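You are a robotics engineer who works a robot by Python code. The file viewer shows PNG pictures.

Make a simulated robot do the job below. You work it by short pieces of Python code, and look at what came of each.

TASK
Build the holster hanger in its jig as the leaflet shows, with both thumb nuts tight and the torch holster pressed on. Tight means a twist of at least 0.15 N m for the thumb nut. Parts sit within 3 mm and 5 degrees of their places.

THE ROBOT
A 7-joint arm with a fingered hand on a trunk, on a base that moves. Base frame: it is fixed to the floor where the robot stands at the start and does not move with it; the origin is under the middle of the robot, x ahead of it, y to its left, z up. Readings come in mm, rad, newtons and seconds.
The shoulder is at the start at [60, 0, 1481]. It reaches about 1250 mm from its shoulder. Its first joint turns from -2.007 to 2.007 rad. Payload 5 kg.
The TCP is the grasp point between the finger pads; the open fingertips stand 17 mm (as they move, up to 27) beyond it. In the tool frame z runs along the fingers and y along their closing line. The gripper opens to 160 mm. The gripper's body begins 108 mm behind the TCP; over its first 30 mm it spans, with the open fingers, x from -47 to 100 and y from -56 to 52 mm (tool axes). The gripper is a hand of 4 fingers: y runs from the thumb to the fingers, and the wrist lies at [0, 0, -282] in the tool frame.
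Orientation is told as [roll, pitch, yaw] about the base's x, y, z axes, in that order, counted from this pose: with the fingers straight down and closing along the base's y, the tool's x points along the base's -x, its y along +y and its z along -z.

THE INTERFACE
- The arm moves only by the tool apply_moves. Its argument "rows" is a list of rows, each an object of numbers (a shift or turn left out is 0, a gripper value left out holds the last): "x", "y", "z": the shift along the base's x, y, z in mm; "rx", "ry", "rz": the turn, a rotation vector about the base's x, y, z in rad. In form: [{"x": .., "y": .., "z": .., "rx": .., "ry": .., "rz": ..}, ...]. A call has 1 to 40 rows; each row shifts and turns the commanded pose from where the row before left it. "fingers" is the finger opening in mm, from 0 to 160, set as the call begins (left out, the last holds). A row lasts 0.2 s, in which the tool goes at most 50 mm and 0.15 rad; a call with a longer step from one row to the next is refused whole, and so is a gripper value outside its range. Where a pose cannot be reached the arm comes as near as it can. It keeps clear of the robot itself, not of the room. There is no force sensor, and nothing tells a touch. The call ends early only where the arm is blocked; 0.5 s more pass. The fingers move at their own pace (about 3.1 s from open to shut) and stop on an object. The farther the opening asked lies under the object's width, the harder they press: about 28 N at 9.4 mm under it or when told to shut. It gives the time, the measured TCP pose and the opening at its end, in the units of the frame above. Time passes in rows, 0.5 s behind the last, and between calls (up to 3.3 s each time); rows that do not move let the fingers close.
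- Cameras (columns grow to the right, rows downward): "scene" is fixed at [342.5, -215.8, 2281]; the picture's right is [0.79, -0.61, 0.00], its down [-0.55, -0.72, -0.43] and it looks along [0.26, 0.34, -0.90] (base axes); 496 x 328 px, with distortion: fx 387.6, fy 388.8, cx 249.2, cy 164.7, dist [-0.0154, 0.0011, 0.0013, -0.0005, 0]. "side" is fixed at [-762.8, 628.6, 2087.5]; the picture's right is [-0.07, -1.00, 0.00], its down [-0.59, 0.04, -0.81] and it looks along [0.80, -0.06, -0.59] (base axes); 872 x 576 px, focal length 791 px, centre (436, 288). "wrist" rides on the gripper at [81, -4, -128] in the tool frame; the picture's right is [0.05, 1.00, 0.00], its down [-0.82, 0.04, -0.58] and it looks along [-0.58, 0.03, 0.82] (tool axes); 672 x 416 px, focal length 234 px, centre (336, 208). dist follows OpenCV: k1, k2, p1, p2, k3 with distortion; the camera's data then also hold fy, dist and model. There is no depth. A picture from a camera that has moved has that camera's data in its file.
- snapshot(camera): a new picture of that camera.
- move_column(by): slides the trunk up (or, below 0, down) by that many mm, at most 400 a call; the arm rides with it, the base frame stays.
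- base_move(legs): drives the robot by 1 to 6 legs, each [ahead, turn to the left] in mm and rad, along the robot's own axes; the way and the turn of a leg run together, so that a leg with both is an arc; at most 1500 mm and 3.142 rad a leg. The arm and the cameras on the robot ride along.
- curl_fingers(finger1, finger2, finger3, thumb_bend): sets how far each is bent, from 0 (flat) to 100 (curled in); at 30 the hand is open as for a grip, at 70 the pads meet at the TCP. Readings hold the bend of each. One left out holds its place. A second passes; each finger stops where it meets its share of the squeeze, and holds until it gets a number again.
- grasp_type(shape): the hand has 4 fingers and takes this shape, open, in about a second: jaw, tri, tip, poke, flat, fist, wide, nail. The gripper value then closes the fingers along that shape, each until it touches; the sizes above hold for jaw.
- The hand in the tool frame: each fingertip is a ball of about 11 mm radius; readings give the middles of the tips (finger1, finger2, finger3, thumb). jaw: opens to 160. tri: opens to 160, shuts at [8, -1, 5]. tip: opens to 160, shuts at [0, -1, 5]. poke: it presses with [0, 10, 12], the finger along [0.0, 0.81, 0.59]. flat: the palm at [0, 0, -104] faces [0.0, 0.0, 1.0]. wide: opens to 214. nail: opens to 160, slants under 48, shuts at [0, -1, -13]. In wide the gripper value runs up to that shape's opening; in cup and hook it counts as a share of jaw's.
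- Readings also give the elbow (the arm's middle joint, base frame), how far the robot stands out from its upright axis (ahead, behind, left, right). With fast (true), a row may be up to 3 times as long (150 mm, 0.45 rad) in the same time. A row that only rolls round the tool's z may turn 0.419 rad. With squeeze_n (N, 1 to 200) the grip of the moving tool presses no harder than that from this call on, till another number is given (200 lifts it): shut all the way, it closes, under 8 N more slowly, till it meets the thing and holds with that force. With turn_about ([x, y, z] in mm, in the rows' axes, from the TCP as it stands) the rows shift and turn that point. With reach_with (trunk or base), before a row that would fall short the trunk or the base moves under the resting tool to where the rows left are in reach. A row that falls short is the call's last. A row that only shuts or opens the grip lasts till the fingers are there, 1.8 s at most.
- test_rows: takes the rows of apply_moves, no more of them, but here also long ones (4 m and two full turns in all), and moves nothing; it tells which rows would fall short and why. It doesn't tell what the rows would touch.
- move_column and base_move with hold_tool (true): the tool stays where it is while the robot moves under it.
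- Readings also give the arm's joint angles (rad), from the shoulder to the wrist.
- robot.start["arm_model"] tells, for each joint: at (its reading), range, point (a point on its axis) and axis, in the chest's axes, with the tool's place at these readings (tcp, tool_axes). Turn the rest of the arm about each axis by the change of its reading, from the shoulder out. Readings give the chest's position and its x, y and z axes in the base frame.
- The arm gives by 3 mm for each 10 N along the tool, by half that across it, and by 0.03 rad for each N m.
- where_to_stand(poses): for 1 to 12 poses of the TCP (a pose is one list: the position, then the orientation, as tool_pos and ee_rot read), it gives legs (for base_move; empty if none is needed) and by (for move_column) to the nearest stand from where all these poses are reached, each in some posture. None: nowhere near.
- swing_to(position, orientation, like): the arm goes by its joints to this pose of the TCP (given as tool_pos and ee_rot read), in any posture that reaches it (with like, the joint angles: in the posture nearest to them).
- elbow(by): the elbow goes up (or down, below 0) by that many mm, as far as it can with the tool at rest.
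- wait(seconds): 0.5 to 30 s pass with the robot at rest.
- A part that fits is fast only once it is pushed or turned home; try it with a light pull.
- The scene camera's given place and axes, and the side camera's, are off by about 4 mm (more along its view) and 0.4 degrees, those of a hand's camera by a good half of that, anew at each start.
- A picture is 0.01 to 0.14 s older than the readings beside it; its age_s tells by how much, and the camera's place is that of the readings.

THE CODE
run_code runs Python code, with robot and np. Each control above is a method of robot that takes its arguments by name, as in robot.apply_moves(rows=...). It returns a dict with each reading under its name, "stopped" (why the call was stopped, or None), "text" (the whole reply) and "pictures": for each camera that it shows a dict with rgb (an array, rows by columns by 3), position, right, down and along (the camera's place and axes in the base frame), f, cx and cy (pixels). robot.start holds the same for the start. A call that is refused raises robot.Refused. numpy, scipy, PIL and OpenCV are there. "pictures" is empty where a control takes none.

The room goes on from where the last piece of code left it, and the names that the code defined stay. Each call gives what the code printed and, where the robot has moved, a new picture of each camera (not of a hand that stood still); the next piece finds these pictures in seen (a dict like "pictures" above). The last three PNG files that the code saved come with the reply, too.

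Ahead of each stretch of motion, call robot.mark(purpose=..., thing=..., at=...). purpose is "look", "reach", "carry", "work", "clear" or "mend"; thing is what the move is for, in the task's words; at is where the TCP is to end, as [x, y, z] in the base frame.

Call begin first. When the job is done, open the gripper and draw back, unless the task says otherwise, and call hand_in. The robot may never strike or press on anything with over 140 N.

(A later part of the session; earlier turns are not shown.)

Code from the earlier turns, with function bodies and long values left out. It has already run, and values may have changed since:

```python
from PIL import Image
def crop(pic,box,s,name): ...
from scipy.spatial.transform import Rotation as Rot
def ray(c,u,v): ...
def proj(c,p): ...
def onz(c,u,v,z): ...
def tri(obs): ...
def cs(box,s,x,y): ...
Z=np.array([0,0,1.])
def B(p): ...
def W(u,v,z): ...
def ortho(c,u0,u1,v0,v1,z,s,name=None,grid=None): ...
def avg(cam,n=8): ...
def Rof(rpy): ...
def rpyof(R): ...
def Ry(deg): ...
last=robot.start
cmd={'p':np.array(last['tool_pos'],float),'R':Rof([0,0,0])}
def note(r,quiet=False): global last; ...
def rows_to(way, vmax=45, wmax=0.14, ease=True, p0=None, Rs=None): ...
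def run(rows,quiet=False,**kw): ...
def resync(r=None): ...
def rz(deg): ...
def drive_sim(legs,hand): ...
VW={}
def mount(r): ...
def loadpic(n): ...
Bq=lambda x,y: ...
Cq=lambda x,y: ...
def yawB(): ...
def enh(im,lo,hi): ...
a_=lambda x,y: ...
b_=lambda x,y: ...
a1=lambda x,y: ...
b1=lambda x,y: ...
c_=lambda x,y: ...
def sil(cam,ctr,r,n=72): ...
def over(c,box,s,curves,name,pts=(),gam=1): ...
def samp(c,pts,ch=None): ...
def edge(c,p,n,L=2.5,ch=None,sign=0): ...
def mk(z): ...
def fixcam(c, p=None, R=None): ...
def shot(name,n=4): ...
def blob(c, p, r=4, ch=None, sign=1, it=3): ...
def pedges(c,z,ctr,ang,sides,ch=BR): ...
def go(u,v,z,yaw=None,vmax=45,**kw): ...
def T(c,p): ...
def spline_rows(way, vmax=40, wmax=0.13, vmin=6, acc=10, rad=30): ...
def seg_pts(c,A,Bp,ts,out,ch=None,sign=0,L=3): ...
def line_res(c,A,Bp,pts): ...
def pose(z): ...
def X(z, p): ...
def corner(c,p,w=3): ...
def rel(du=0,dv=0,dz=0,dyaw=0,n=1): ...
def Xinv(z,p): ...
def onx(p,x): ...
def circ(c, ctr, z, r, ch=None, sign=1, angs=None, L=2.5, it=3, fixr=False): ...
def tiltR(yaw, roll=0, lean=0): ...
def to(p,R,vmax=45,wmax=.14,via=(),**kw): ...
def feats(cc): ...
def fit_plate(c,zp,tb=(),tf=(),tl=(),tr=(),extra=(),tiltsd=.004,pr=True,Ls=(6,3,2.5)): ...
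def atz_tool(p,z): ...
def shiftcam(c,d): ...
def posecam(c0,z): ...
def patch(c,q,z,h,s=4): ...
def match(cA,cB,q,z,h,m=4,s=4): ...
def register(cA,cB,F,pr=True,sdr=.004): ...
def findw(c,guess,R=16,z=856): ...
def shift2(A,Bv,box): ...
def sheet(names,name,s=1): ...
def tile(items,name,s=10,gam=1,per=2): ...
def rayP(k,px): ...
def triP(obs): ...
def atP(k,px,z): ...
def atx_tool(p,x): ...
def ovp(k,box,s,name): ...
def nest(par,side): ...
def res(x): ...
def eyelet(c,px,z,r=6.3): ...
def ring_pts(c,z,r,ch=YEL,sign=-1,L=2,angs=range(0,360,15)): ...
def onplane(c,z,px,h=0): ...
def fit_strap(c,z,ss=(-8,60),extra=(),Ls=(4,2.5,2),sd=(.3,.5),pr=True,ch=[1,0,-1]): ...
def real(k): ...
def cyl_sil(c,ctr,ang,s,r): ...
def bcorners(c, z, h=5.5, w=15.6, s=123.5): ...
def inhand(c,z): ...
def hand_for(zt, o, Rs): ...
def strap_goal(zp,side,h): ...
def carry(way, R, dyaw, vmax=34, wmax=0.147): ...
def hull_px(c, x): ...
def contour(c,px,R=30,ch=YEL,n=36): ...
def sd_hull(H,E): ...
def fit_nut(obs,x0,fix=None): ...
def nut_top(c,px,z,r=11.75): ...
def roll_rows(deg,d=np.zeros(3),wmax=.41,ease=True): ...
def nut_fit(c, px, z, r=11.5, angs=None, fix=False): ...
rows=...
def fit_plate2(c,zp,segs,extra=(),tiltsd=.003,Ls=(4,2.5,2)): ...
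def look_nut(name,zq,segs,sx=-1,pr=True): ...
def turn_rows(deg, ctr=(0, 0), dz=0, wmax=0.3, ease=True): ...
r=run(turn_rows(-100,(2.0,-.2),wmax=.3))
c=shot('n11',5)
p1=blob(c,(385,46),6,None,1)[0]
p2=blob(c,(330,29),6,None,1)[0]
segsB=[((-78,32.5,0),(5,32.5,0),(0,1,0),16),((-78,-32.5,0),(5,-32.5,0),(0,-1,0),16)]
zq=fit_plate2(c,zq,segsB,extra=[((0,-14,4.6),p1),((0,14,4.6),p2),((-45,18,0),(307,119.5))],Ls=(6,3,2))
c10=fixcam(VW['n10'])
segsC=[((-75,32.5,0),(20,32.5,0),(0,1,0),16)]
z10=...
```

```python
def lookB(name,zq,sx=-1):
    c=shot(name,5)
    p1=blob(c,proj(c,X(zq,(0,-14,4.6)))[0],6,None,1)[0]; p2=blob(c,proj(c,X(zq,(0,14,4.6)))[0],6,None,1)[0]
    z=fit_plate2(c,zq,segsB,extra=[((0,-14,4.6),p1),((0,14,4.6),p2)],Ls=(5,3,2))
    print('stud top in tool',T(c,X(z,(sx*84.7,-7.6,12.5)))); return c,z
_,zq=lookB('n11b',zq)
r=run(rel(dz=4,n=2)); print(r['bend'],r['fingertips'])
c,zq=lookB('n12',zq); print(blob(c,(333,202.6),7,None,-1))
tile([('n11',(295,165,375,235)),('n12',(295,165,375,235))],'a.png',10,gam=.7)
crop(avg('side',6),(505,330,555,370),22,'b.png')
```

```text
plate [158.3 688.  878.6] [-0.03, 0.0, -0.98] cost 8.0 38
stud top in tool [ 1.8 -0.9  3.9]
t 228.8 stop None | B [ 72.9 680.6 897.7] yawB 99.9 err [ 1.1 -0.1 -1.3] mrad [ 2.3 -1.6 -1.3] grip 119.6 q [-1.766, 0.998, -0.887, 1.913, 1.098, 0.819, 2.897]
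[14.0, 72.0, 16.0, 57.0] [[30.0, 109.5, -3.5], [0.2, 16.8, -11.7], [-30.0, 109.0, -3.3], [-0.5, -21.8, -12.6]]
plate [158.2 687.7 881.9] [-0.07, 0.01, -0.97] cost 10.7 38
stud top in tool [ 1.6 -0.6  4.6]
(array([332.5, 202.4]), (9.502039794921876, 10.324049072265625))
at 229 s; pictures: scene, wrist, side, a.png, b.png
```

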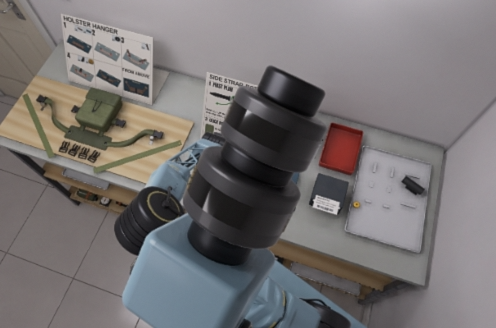

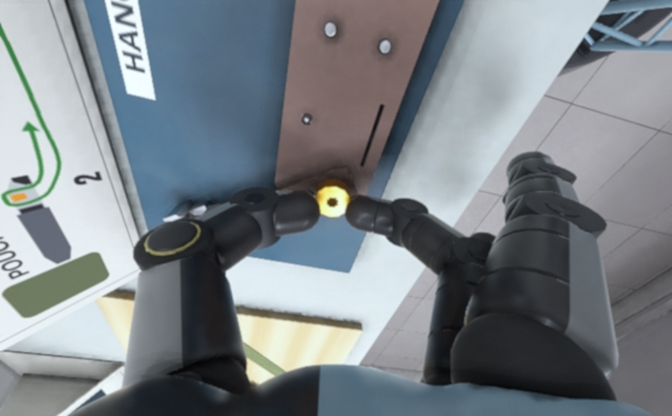

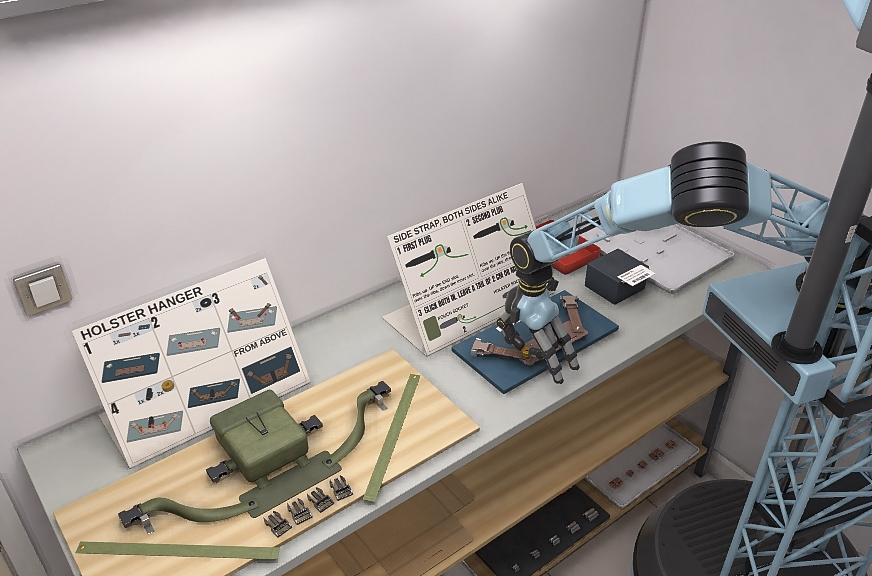

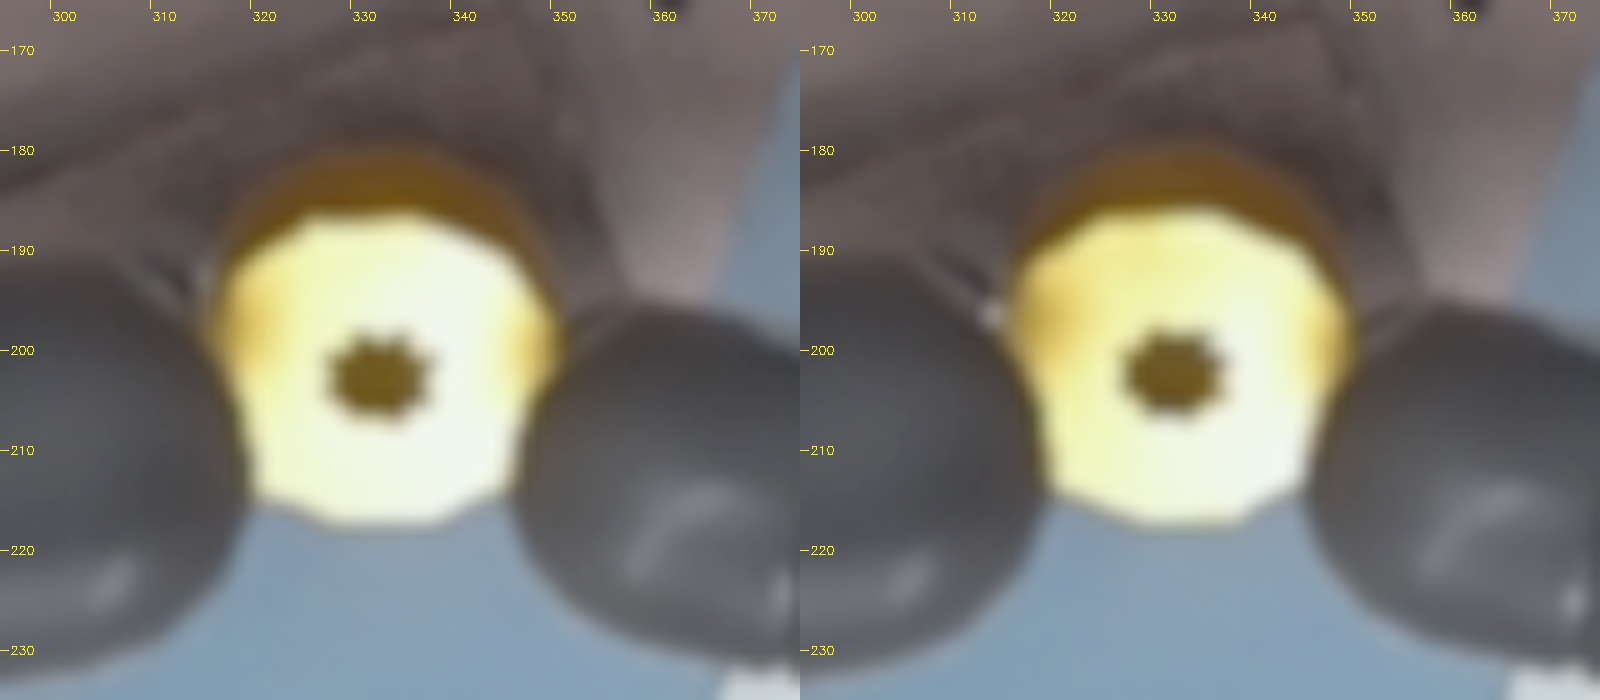

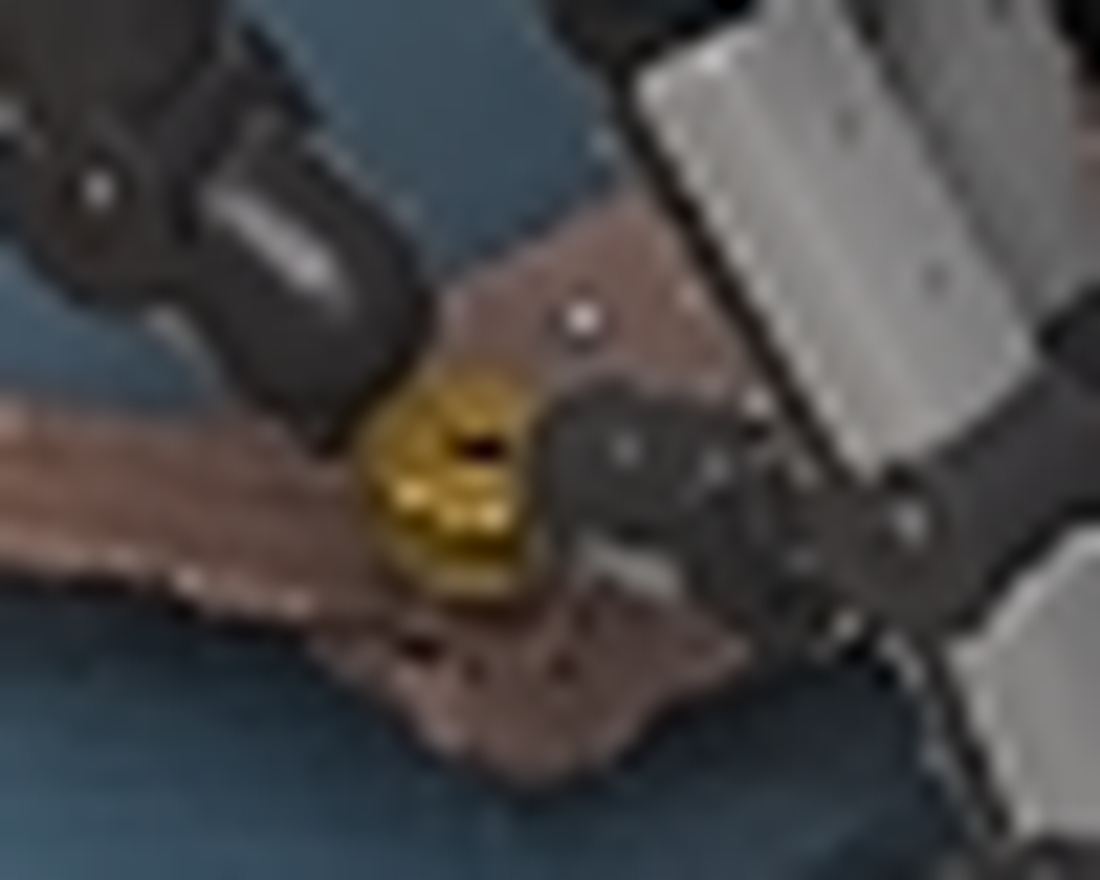

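```python
r=run(rel(dz=-3,n=2))
r=run(rel(n=1),fingers=28)
ST=np.array([73.7,681.0]); d=np.r_[ST,921]-B(cmd['p'])
r=run(rel(dz=5)+rel(*d*[1,1,0],dz=d[2]-5,n=2))
c=shot('n13',5)
r=note(robot.grasp_type(shape='jaw'))
rows=turn_rows(360,wmax=.41); print(len(rows))
for x in rows[-9:]: x['z']=-15/9
r=run(rows,fingers=36); print(r['bend'],r['fingertips'])
print([l for l in last['text'].split('\n') if 'allow' in l or 'elbow' in l])
c,zq=lookB('n14',zq)
Image.fromarray(c['rgb']).resize((1344,832),Image.LANCZOS).save('w.png')
tile([('n13',(295,140,375,215)),('n14',(295,160,375,235))],'a.png',10,gam=.7)
crop(avg('side',6),(495,320,565,375),16,'b.png')
```

```text
t 229.5 stop None | B [ 72.1 681.4 894.4] yawB 99.9 err [ 0.3  0.7 -1.6] mrad [ 2.7 -3.6 -1.3] grip 119.5 q [-1.766, 1.002, -0.883, 1.911, 1.1, 0.815, 2.897]
t 231.0 stop None | B [ 71.2 679.7 894.8] yawB 100.0 err [-0.6 -1.  -1.2] mrad [ 2.3 -1.6  0.7] grip 27.3 q [-1.766, 1.002, -0.883, 1.913, 1.101, 0.815, 2.897]
Traceback (most recent call last):
  File "code151", line 4, in <module>
    r=run(rel(dz=5)+rel(*d*[1,1,0],dz=d[2]-5,n=2))
                    ~~~^^^^^^^^^^^^^^^^^^^^^^^^^^
TypeError: rel() got multiple values for argument 'dz'
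at 231 s; pictures: scene, wrist, side
```

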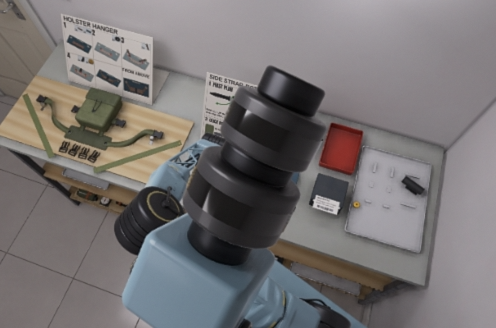

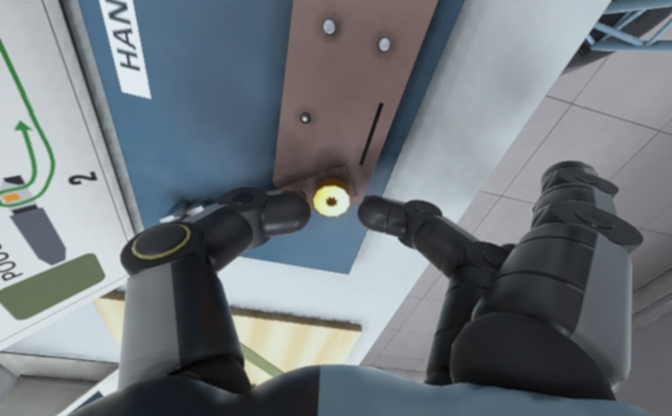

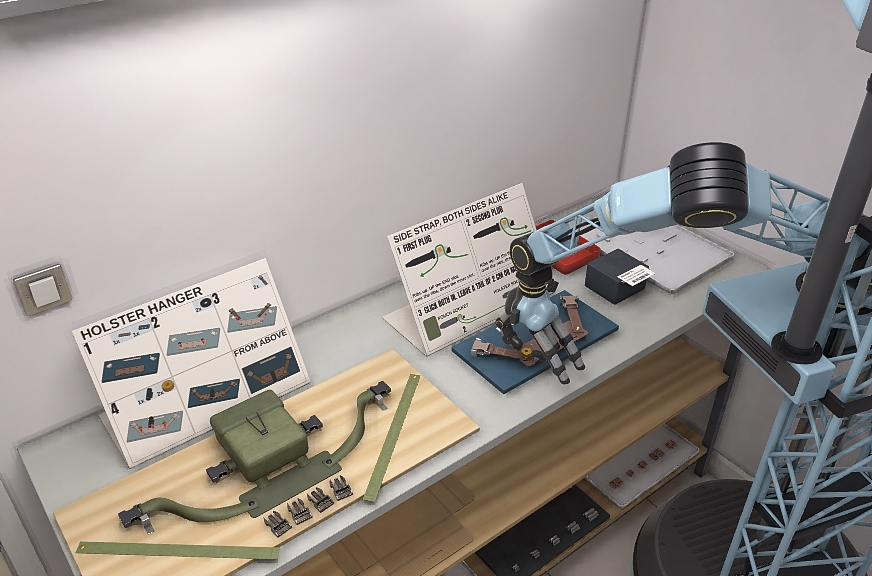

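```python
c,zq=lookB('n13',zq)
def nut_h(c,zq,px,sx=-1):
    # height of the nut's top over the plate, from where its hole shows above the stud's axis
    o,d=ray(c,*px); a=Xinv(zq,o); b=Xinv(zq,o+d)-a; t=((np.array([sx*84.7,-7.6])-a[:2])@b[:2])/(b[:2]@b[:2]); q=a+b*t
    return q.round(2)
hp=blob(c,(331.3,201.5),7,None,-1)[0]; print(hp,nut_h(c,zq,hp))
ST=np.array([73.7,681.0]); d=np.r_[ST,921]-B(cmd['p'])
r=run(rel(dz=5)+rel(d[0],d[1],d[2]-5,n=2))
r=note(robot.grasp_type(shape='jaw'))
rows=turn_rows(360,wmax=.41); print(len(rows))
for x in rows[-9:]: x['z']=-15/9
r=run(rows,fingers=36); print(r['bend'],r['fingertips'])
print([l for l in last['text'].split('\n') if 'allow' in l or 'elbow' in l])
c,zq=lookB('n14',zq)
Image.fromarray(c['rgb']).resize((1344,832),Image.LANCZOS).save('w.png')
tile([('n13',(295,160,375,235)),('n14',(295,160,375,235))],'a.png',10,gam=.7)
crop(avg('side',6),(495,320,565,375),16,'b.png')
```

```text
plate [158.9 688.8 879.7] [-0.03, -0.04, -1.16] cost 6.4 37
stud top in tool [ 2.5 -1.7  3.8]
[331.5 201.8] [-84.6  -8.1  20.8]
t 232.1 stop None | B [ 73.9 681.2 919.4] yawB 100.0 err [ 0.2  0.2 -1.6] mrad [ 2.3 -1.6  0.7] grip 28.0 q [-1.78, 0.965, -0.911, 1.922, 1.063, 0.836, 2.916]
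t 233.0 stop None | B [ 73.4 681.  919.5] yawB 100.0 err [-0.3 -0.  -1.5] mrad [ 2.3 -1.6  0.7] grip 158.3 q [-1.782, 0.967, -0.911, 1.92, 1.061, 0.838, 2.918]
17
t 237.2 stop None | B [ 73.3 680.8 903.9] yawB 100.0 err [-0.4 -0.2 -2.1] mrad [ 2.7 -3.6  0.7] grip 37.2 q [-0.719, 0.806, 0.499, 1.916, -0.674, 0.593, -1.976]
[61.0, 61.0, 61.0, 60.0] [[29.2, 27.6, 6.0], [-0.1, 28.5, 6.5], [-30.0, 28.3, 5.7], [0.1, -30.5, 4.4]]
['elbow: [680.6, 45.0, 1549.6]', "joints allow a turn about the tool's z of: [6.283, -1.396]"]
plate [158.4 687.7 880.2] [-0.01, -0.02, -1.16] cost 23.2 38
stud top in tool [-0.  -0.8 13.3]
at 237 s; pictures: scene, wrist, side, w.png, a.png, b.png
```

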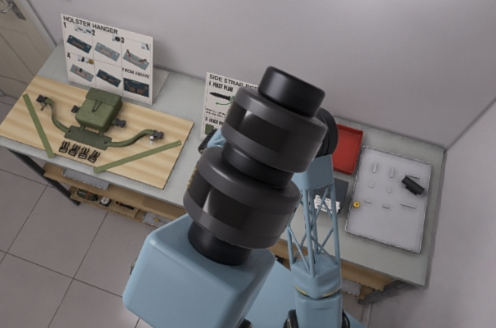

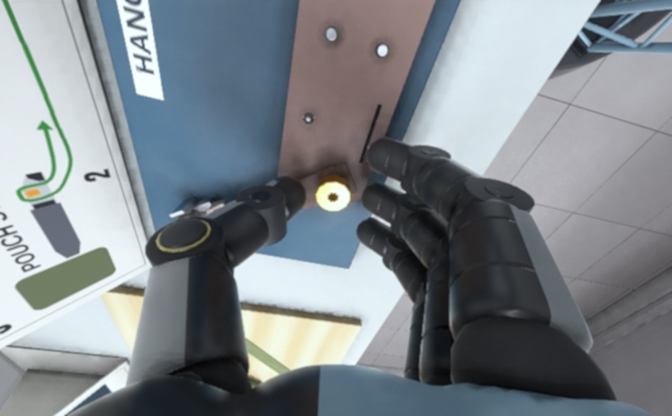

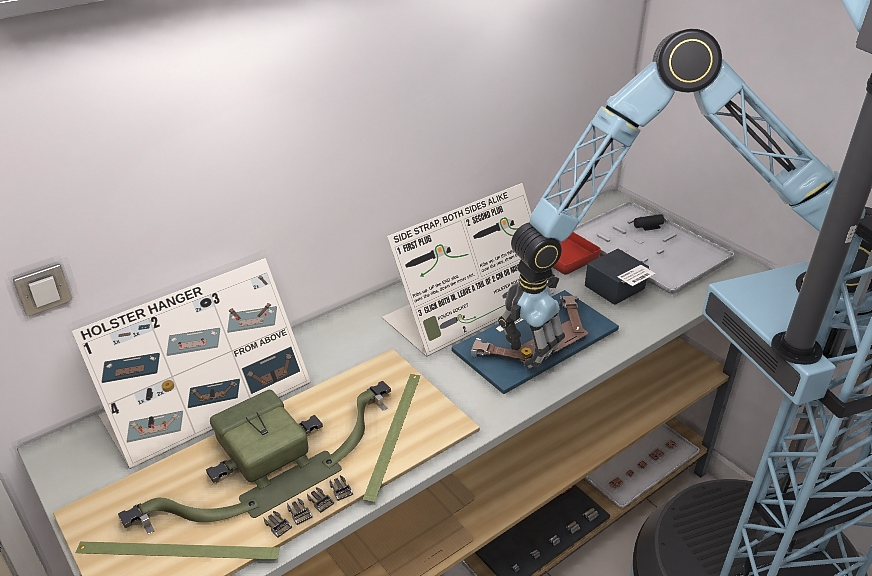

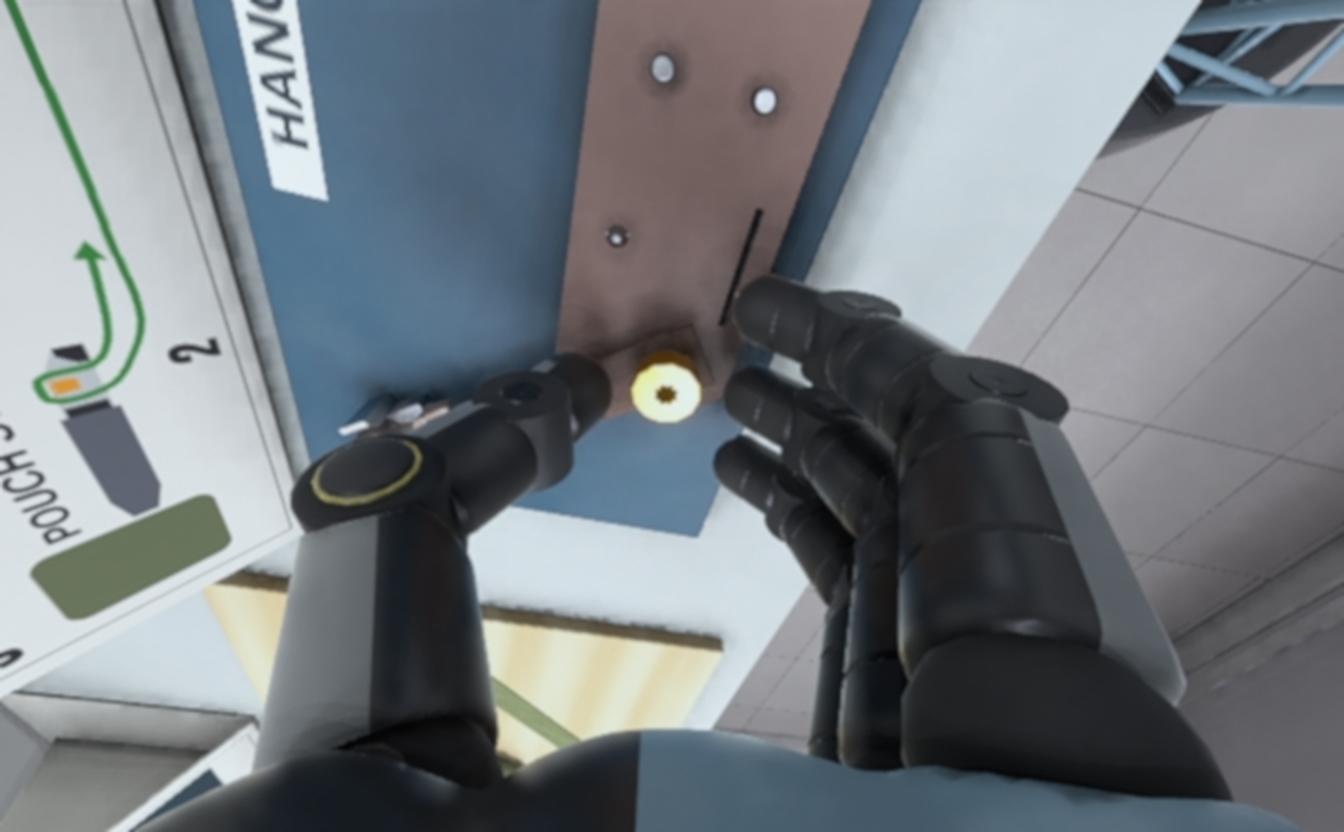

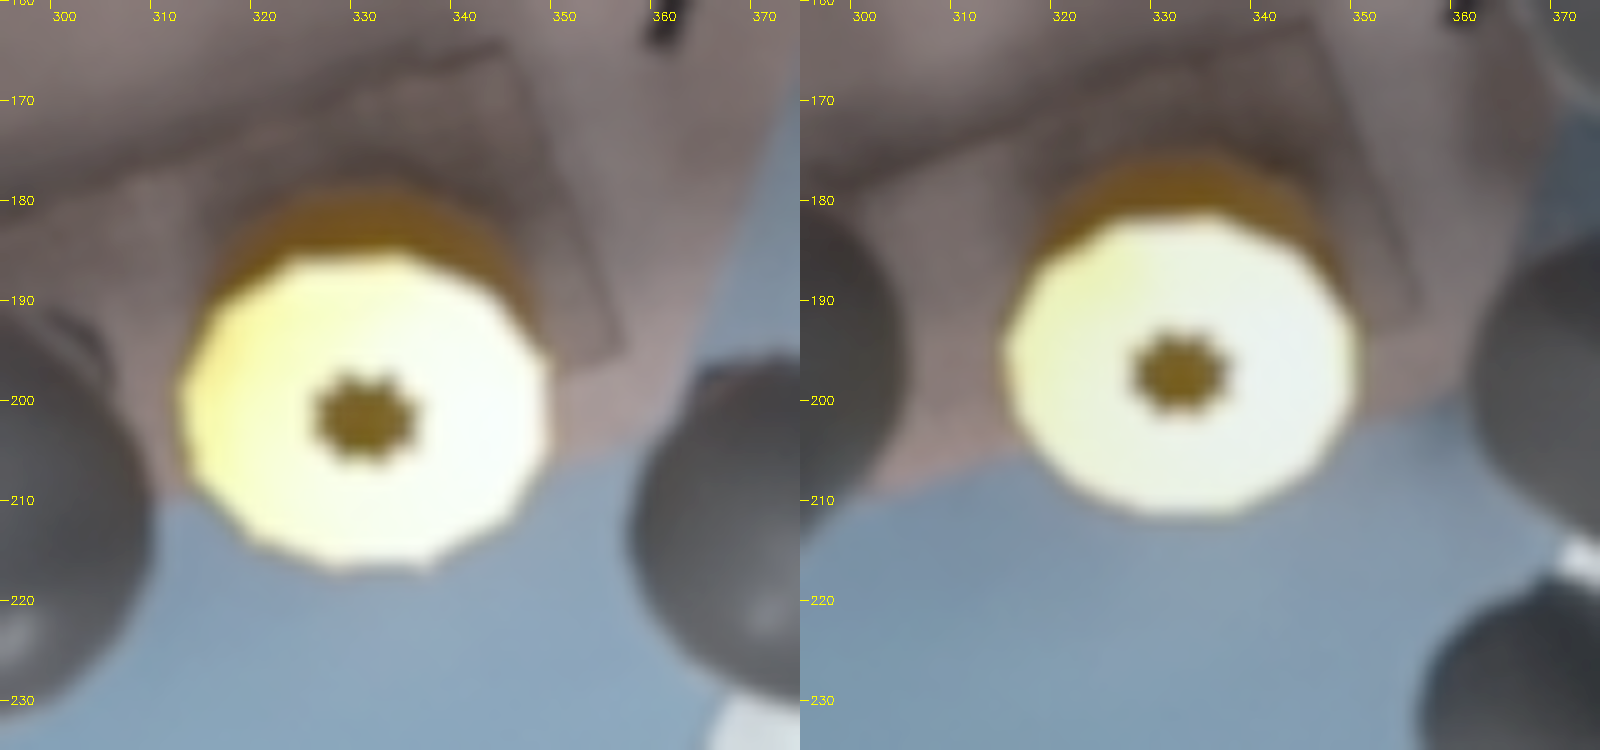

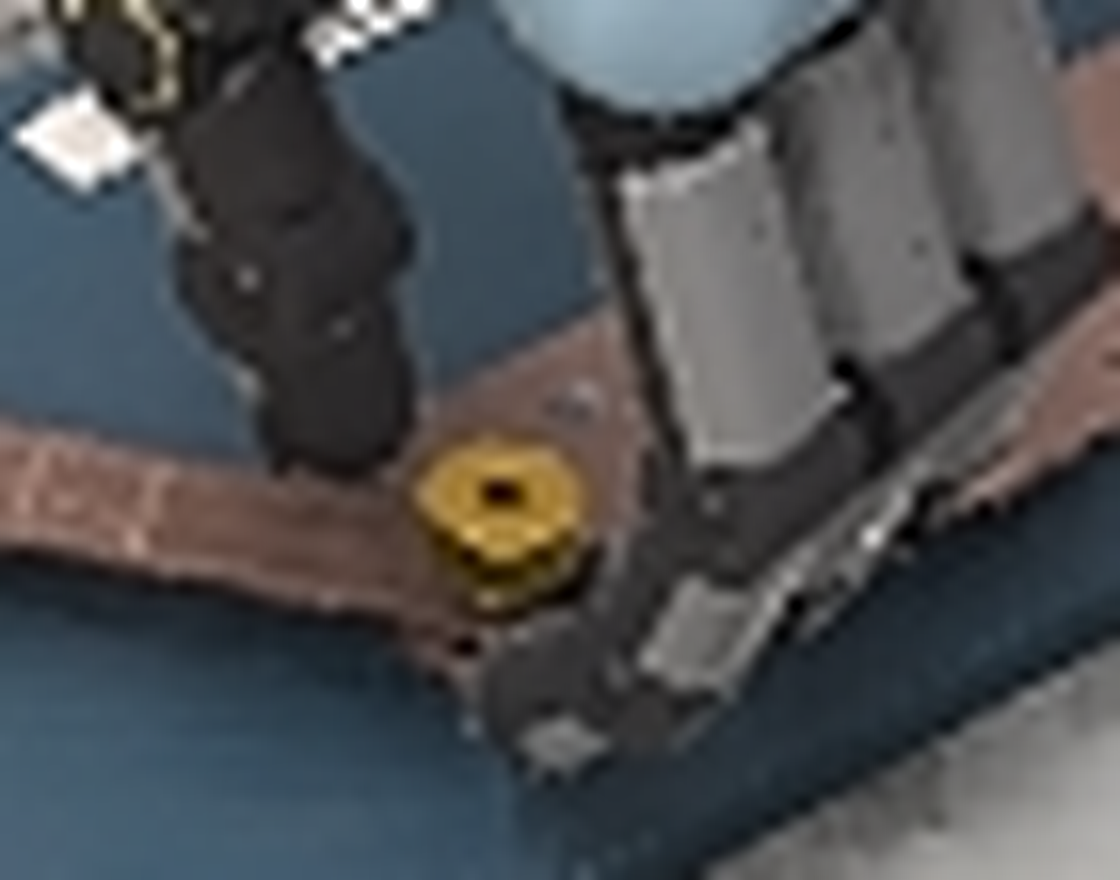

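```python
import inspect
print(B(cmd['p']), yawB(), zq)
print({k:v for k,v in last.items() if k not in ('pictures','text')})
```

```text
[ 73.7 681.  906. ] 99.99999999999983 [158.4 687.7 880.2  -0.   -0.   -0. ]
{'stopped': None, 'clock': 237.2, 'tool_pos': [605.5, 319.7, 903.9], 'ee_rot': [-0.002, 0.004, 2.339], 'grip_width': 37.2, 'shape': 'jaw', 'bend': [61.0, 61.0, 61.0, 60.0], 'fingertips': [[29.2, 27.6, 6.0], [-0.1, 28.5, 6.5], [-30.0, 28.3, 5.7], [0.1, -30.5, 4.4]], 'joint angles': [-0.719, 0.806, 0.499, 1.916, -0.674, 0.593, -1.976], 'elbow': [680.6, 45.0, 1549.6], "joints allow a turn about the tool's z of": [6.283, -1.396], 'trunk travel left (down, up)': [-586.0, 404.0], 'robot x, y, heading': [423.5, -307.1, 0.274], 'stands out': [426.0, 310.0, 614.0, 350.0], 'chest position': [427.5, -307.4, 1231.1], 'chest axes': [[0.9637, 0.2668, -0.0001], [-0.2668, 0.9637, -0.0002], [0.0, 0.0002, 1.0]]}
at 237 s; pictures: none, as the robot has not moved
```

```python
c,zq=lookB('n15',zq)
px,wh=blob(c,(333,197.3),7,None,-1); print(px,wh,nut_h(c,zq,px))
Image.fromarray(c['rgb'].astype(np.uint8)).resize((1344,832),Image.BICUBIC).save('a.png')
tile([('n15',(280,150,390,250))],'b.png',s=9,per=1)
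print(segsB)
```

```text
plate [158.4 687.7 880.3] [-0.01, -0.04, -1.13] cost 22.6 38
stud top in tool [-0.  -0.7 13.2]
[333.  197.3] (9.404780883789062, 9.956327514648438) [-84.6  -8.   20.9]
[((-78, 32.5, 0), (5, 32.5, 0), (0, 1, 0), 16), ((-78, -32.5, 0), (5, -32.5, 0), (0, -1, 0), 16)]
at 237 s; pictures: a.png, b.png
```

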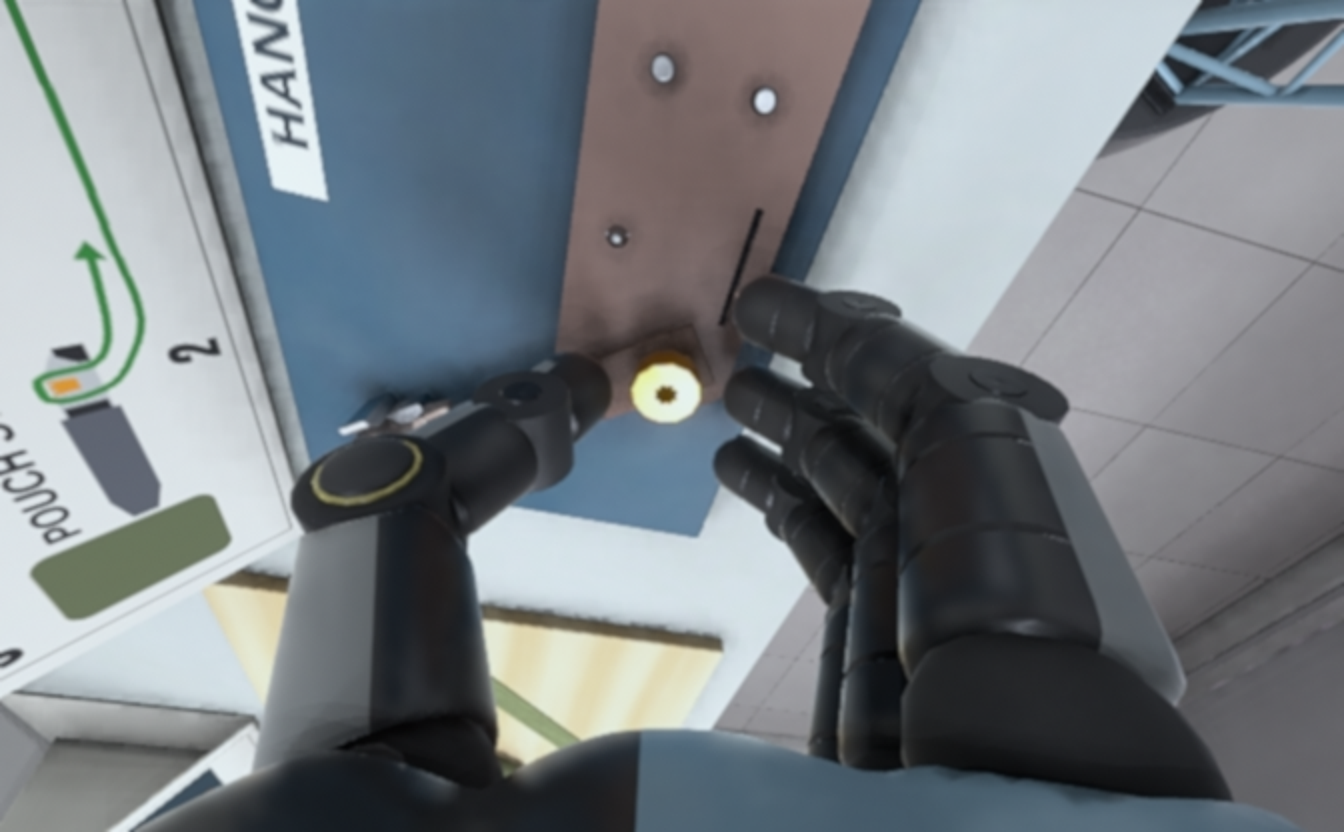

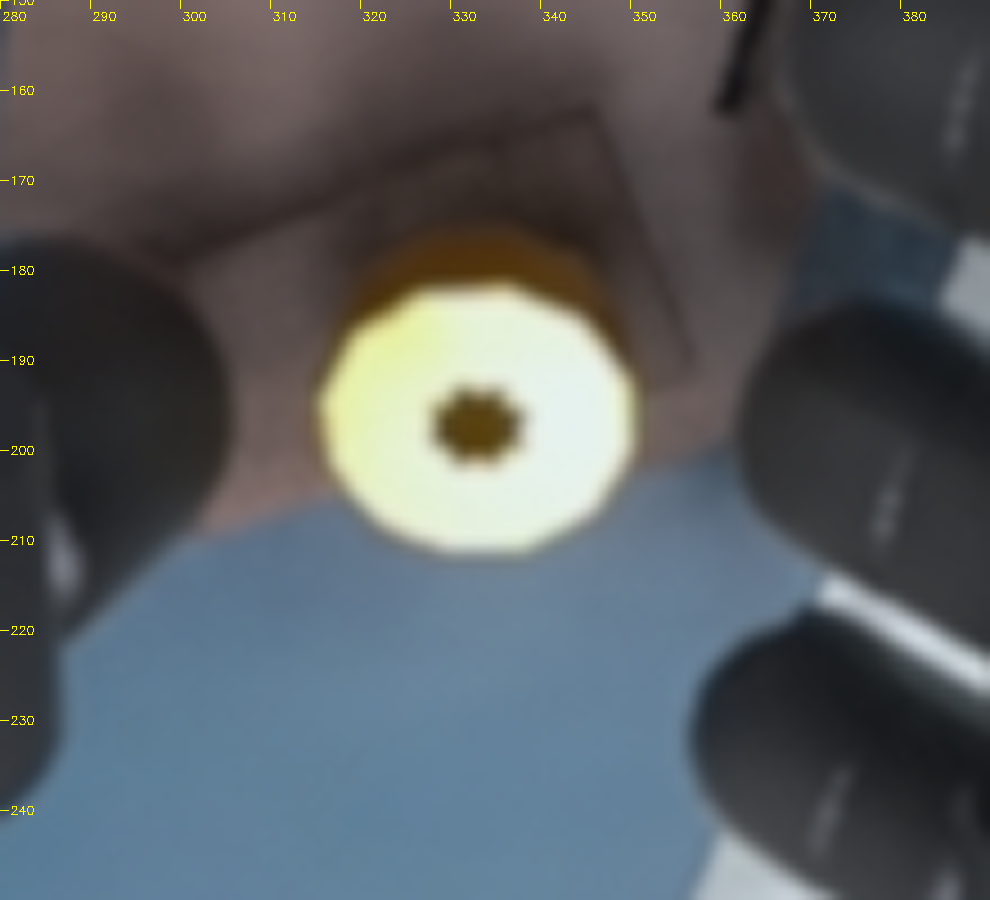

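```python
robot.mark(purpose='work',thing='first thumb nut',at=[float(x) for x in cmd['p']])
r=run([{}],fingers=13,squeeze_n=10); print(r['fingertips'])
c=shot('n16',3)
r=run(turn_rows(-360,(0,-.7),wmax=.41)); print(r['fingertips'])
c,zq2=lookB('n17',zq)
tile([('n15',(280,150,390,250)),('n16',(280,150,390,250)),('n17',(280,150,390,250))],'b.png',s=6,per=2)
```

```text
t 238.7 stop None | B [ 73.2 681.  903.7] yawB 99.9 err [-0.5 -0.  -2.3] mrad [ 2.7 -3.6 -1.3] grip 19.2 q [-0.717, 0.806, 0.499, 1.916, -0.672, 0.593, -1.976]
[[29.9, 15.0, 5.0], [0.4, 19.1, 7.7], [-30.2, 15.1, 5.5], [-0.5, -20.4, 3.2]]
t 242.8 stop None | B [ 72.9 680.6 903.9] yawB 100.0 err [-0.8 -0.4 -2.1] mrad [1.8 1.3 0.7] grip 15.7 q [-1.768, 0.984, -0.892, 1.918, 1.089, 0.822, 2.897]
[[30.2, 13.3, 4.4], [0.4, 19.1, 7.7], [-30.3, 14.3, 4.8], [-0.1, -20.9, 4.3]]
plate [159.  688.  880.7] [-0.0, 0.06, -0.01] cost 21.4 38
stud top in tool [ 0.6  0.7 12.7]
at 243 s; pictures: scene, wrist, side, b.png
```

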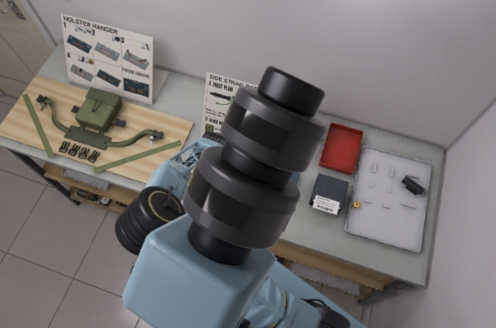

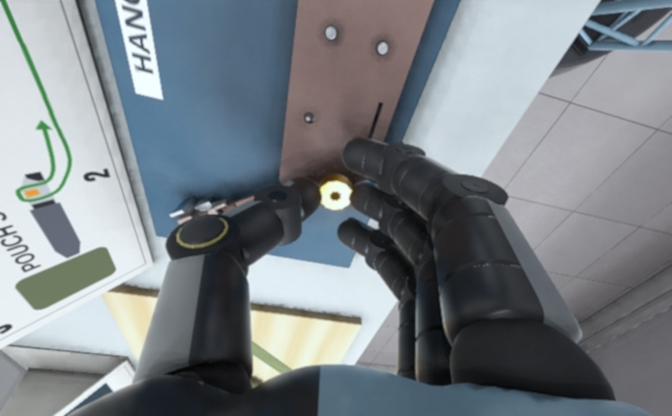

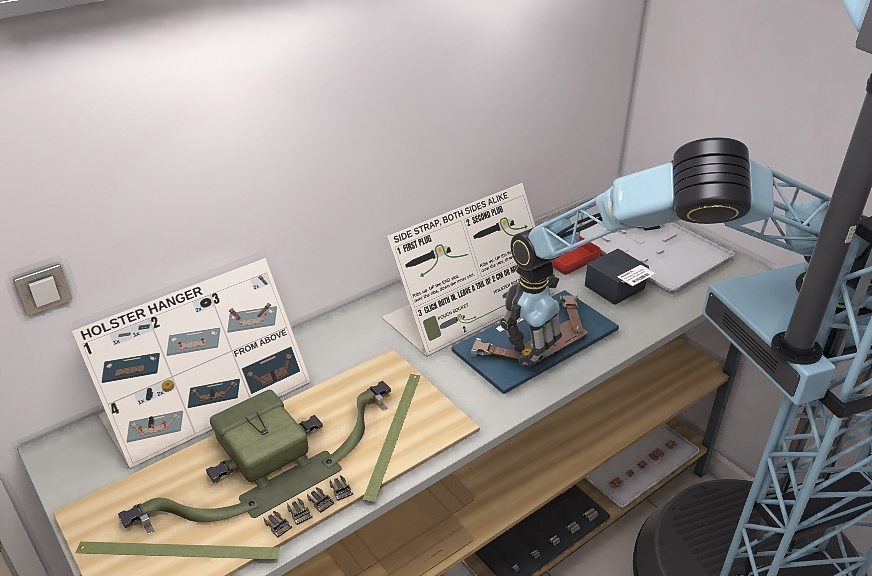

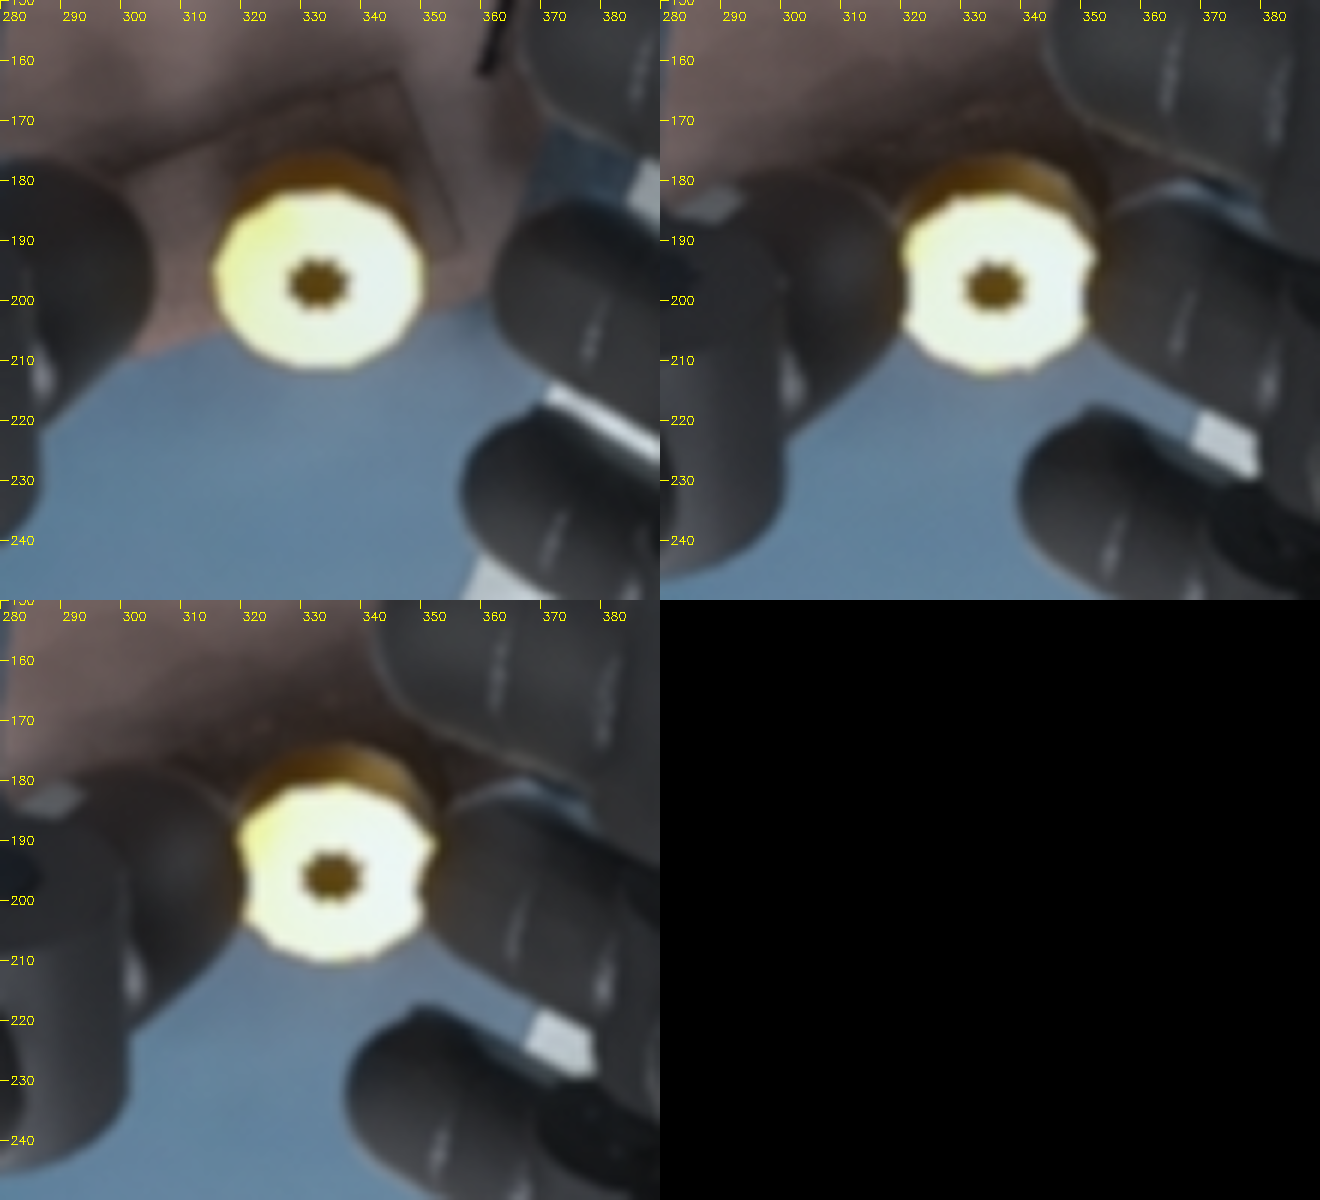

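```python
c=VW['n17']
px,wh=blob(c,(335,196),7,None,-1); print(px,wh,nut_h(c,zq2,px))
c16=VW['n16']
p1=blob(c16,proj(c16,X(zq,(0,-14,4.6)))[0],6,None,1)[0]; p2=blob(c16,proj(c16,X(zq,(0,14,4.6)))[0],6,None,1)[0]
z16=fit_plate2(c16,zq,segsB,extra=[((0,-14,4.6),p1),((0,14,4.6),p2)],Ls=(5,3,2))
px,wh=blob(c16,(335.5,198),7,None,-1); print(px,wh,nut_h(c16,z16,px))
print({k:v for k,v in last.items() if 'allow' in k})
```

```text
[335.3 196.1] (9.357120971679688, 9.972431030273437) [-85.1  -5.9  23.9]
plate [157.2 689.  880.5] [0.08, 0.06, -0.86] cost 20.6 38
[335.8 197.9] (9.322972412109374, 9.89986083984375) [-84.6  -8.2  24.5]
{"joints allow a turn about the tool's z of": [0.0, -6.283]}
at 243 s; pictures: none, as the robot has not moved
```

```python
for k in ['n14','n15','n16','n17']:
    c=VW[k]
    p1=blob(c,proj(c,X(zq,(0,-14,4.6)))[0],6,None,1)[0]; p2=blob(c,proj(c,X(zq,(0,14,4.6)))[0],6,None,1)[0]
    p3=blob(c,proj(c,X(zq,(-45,18,3)))[0],3,None,1)[0]
    p4=blob(c,(334,197),7,None,-1)[0]
    print(k,p1.round(2),p2.round(2),p3.round(2),p4.round(2))
tile([('n15',(270,10,420,220)),('n16',(270,10,420,220)),('n17',(270,10,420,220))],'b.png',s=4,per=3)
```

```text
n14 [388.6  47.6] [333.5  28.1] [311.3 116.1] [333.3 197.2]
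n15 [387.4  46.5] [333.6  28.5] [311.2 116.2] [333.3 197.2]
n16 [386.4  45.9] [333.6  29.1] [311.3 115.7] [335.4 197.6]
n17 [385.8  44.1] [332.7  28.7] [308.1 118.9] [335.1 196.5]
at 243 s; pictures: b.png
```

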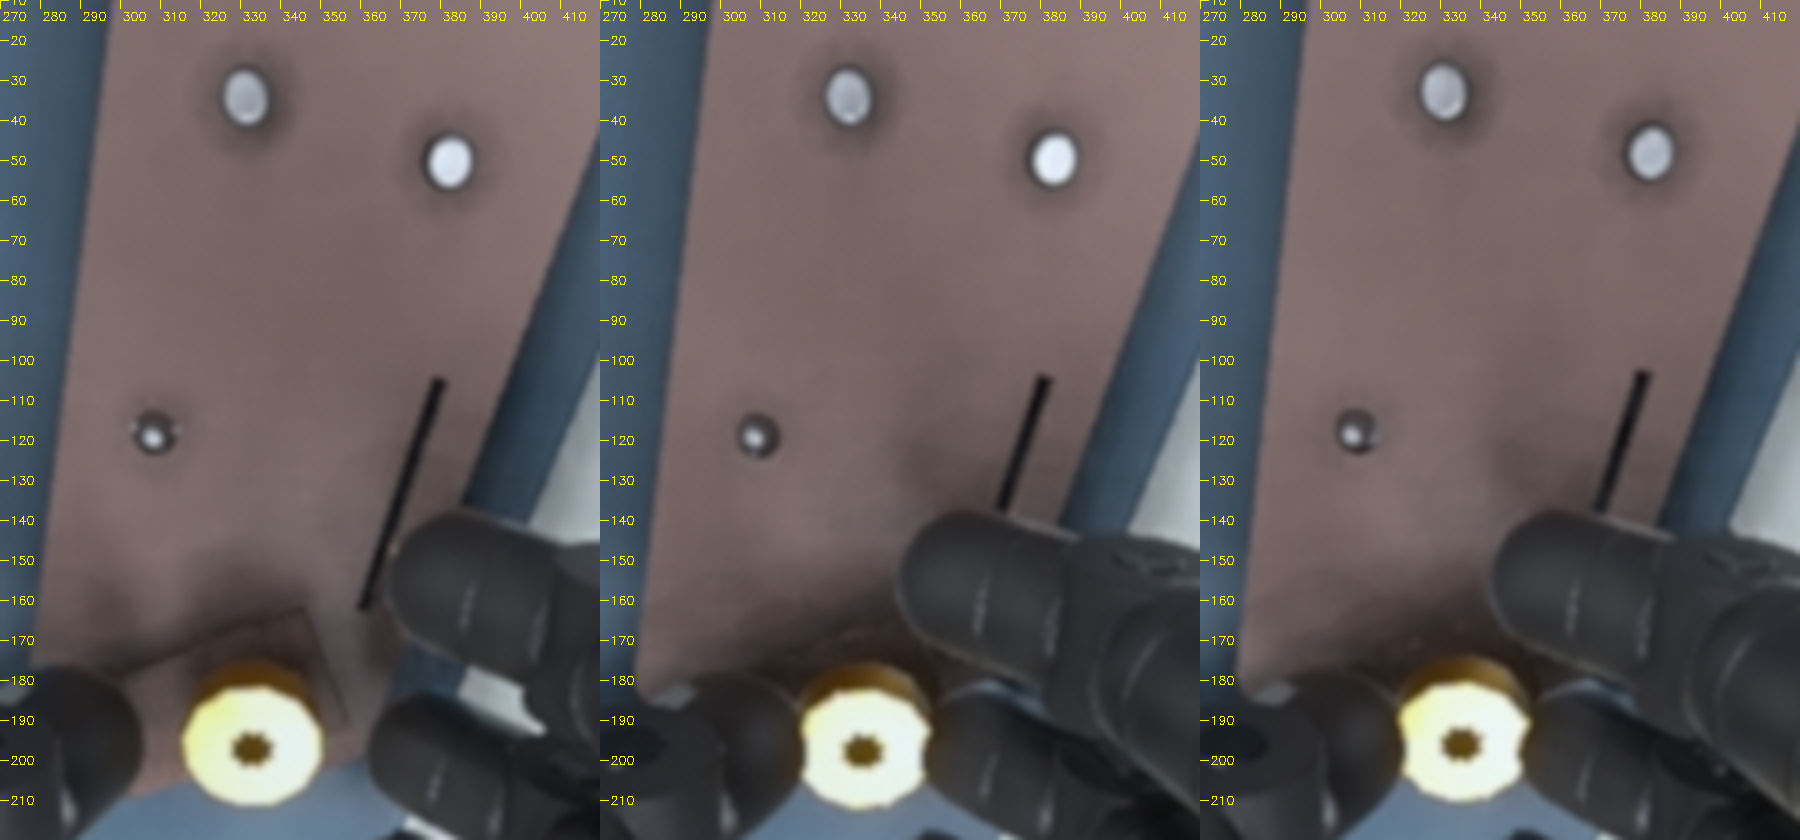

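```python
def cen(c,p,r=8,dark=False,it=4):
    im=c['rgb'].astype(float).mean(2); p=np.array(p,float)
    for k in range(it):
        x0,y0=int(round(p[0])),int(round(p[1])); ys,xs=np.mgrid[y0-r-1:y0+r+2,x0-r-1:x0+r+2]
        s=im[ys,xs]; m=np.hypot(xs-p[0],ys-p[1])<=r
        if dark: s=-s
        lo,hi=np.percentile(s[m],25),s[m].max(); w=np.clip((s-lo)/(hi-lo)-.25,0,.35)*m
        p=np.array([(w*xs).sum(),(w*ys).sum()])/w.sum()
    return p
for k in ['n14','n15','n16','n17']:
    c=VW[k]
    print(k,proj(c,X(zq,(0,-14,4.6)))[0].round(1),proj(c,X(zq,(0,14,4.6)))[0].round(1),'|',cen(c,(382.5,50),9),cen(c,(331.5,34),9),cen(c,(308.5,119),3),cen(c,(334,197),8,True))
```

```text
n14 [388.1  43.6] [335.4  27. ] | [382.2  50.1] [330.8  34. ] [307.7 119.1] [332.5 196.9]
n15 [388.1  43.6] [335.4  27. ] | [382.2  50.1] [330.8  34. ] [307.7 119.1] [332.5 196.9]
n16 [388.4  43.4] [335.7  26.9] | [383.3  49.5] [331.6  33.9] [308.1 119. ] [335.3 197.5]
n17 [388.1  43.1] [335.   26.3] | [382.4  48. ] [330.4  32.7] [307.5 118.4] [334.8 195.7]
at 243 s; pictures: none, as the robot has not moved
```

```python
def lookC(k,z0,pn=(334,197),sx=-1,pp=((382.5,50),(331.5,34))):
    c=VW[k]
    p1=cen(c,pp[0],9); p2=cen(c,pp[1],9)
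    z=fit_plate2(c,z0,segsB,extra=[((0,-14,4.6),p1),((0,14,4.6),p2)]*3,Ls=(5,3,2))
    px=cen(c,pn,8,True)
    print(k,'hole',px,'nut top',nut_h(c,z,px,sx),'stud top in tool',T(c,X(z,(sx*84.7,-7.6,12.5))),'pin',(proj(c,X(z,(-45,18,0)))[0]).round(1))
    return z
z0=zq.copy(); z0[0]-=3.5
for k in ['n15','n16','n17']: zz=lookC(k,z0)
# size of the nut's top face along the picture's vertical and horizontal
for k in ['n15','n16','n17']:
    c=VW[k]; px=cen(c,(334,197),8,True)
    a=np.mean([edge(c,px+[d,-15],(0,-1),L=3,ch=2,sign=-1)[0][1] for d in(-3,0,3)]); b=np.mean([edge(c,px+[d,14],(0,1),L=3,ch=0,sign=-1)[0][1] for d in(-3,0,3)])
    print(k,a,b,b-a)
```

```text
plate [155.1 689.2 880.4] [-0.39, 0.03, -1.23] cost 29.8 46
Traceback (most recent call last):
  File "code159", line 9, in <module>
    for k in ['n15','n16','n17']: zz=lookC(k,z0)
                                     ~~~~~^^^^^^
  File "code159", line 6, in lookC
    print(k,'hole',px,'nut top',nut_h(c,z,px,sx),'stud top in tool',T(c,X(z,(sx*84.7,-7.6,12.5))),'pin',(proj(c,X(z,(-45,18,0)))[0]).round(1))
                                                                    ~^^^^^^^^^^^^^^^^^^^^^^^^^^^^
  File "code27", line 2, in T
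    def T(c,p): return c['Rm'].T@(np.array(p)-c['P'])
                       ~^^^^^^
KeyError: 'Rm'
at 243 s; pictures: none, as the robot has not moved
```

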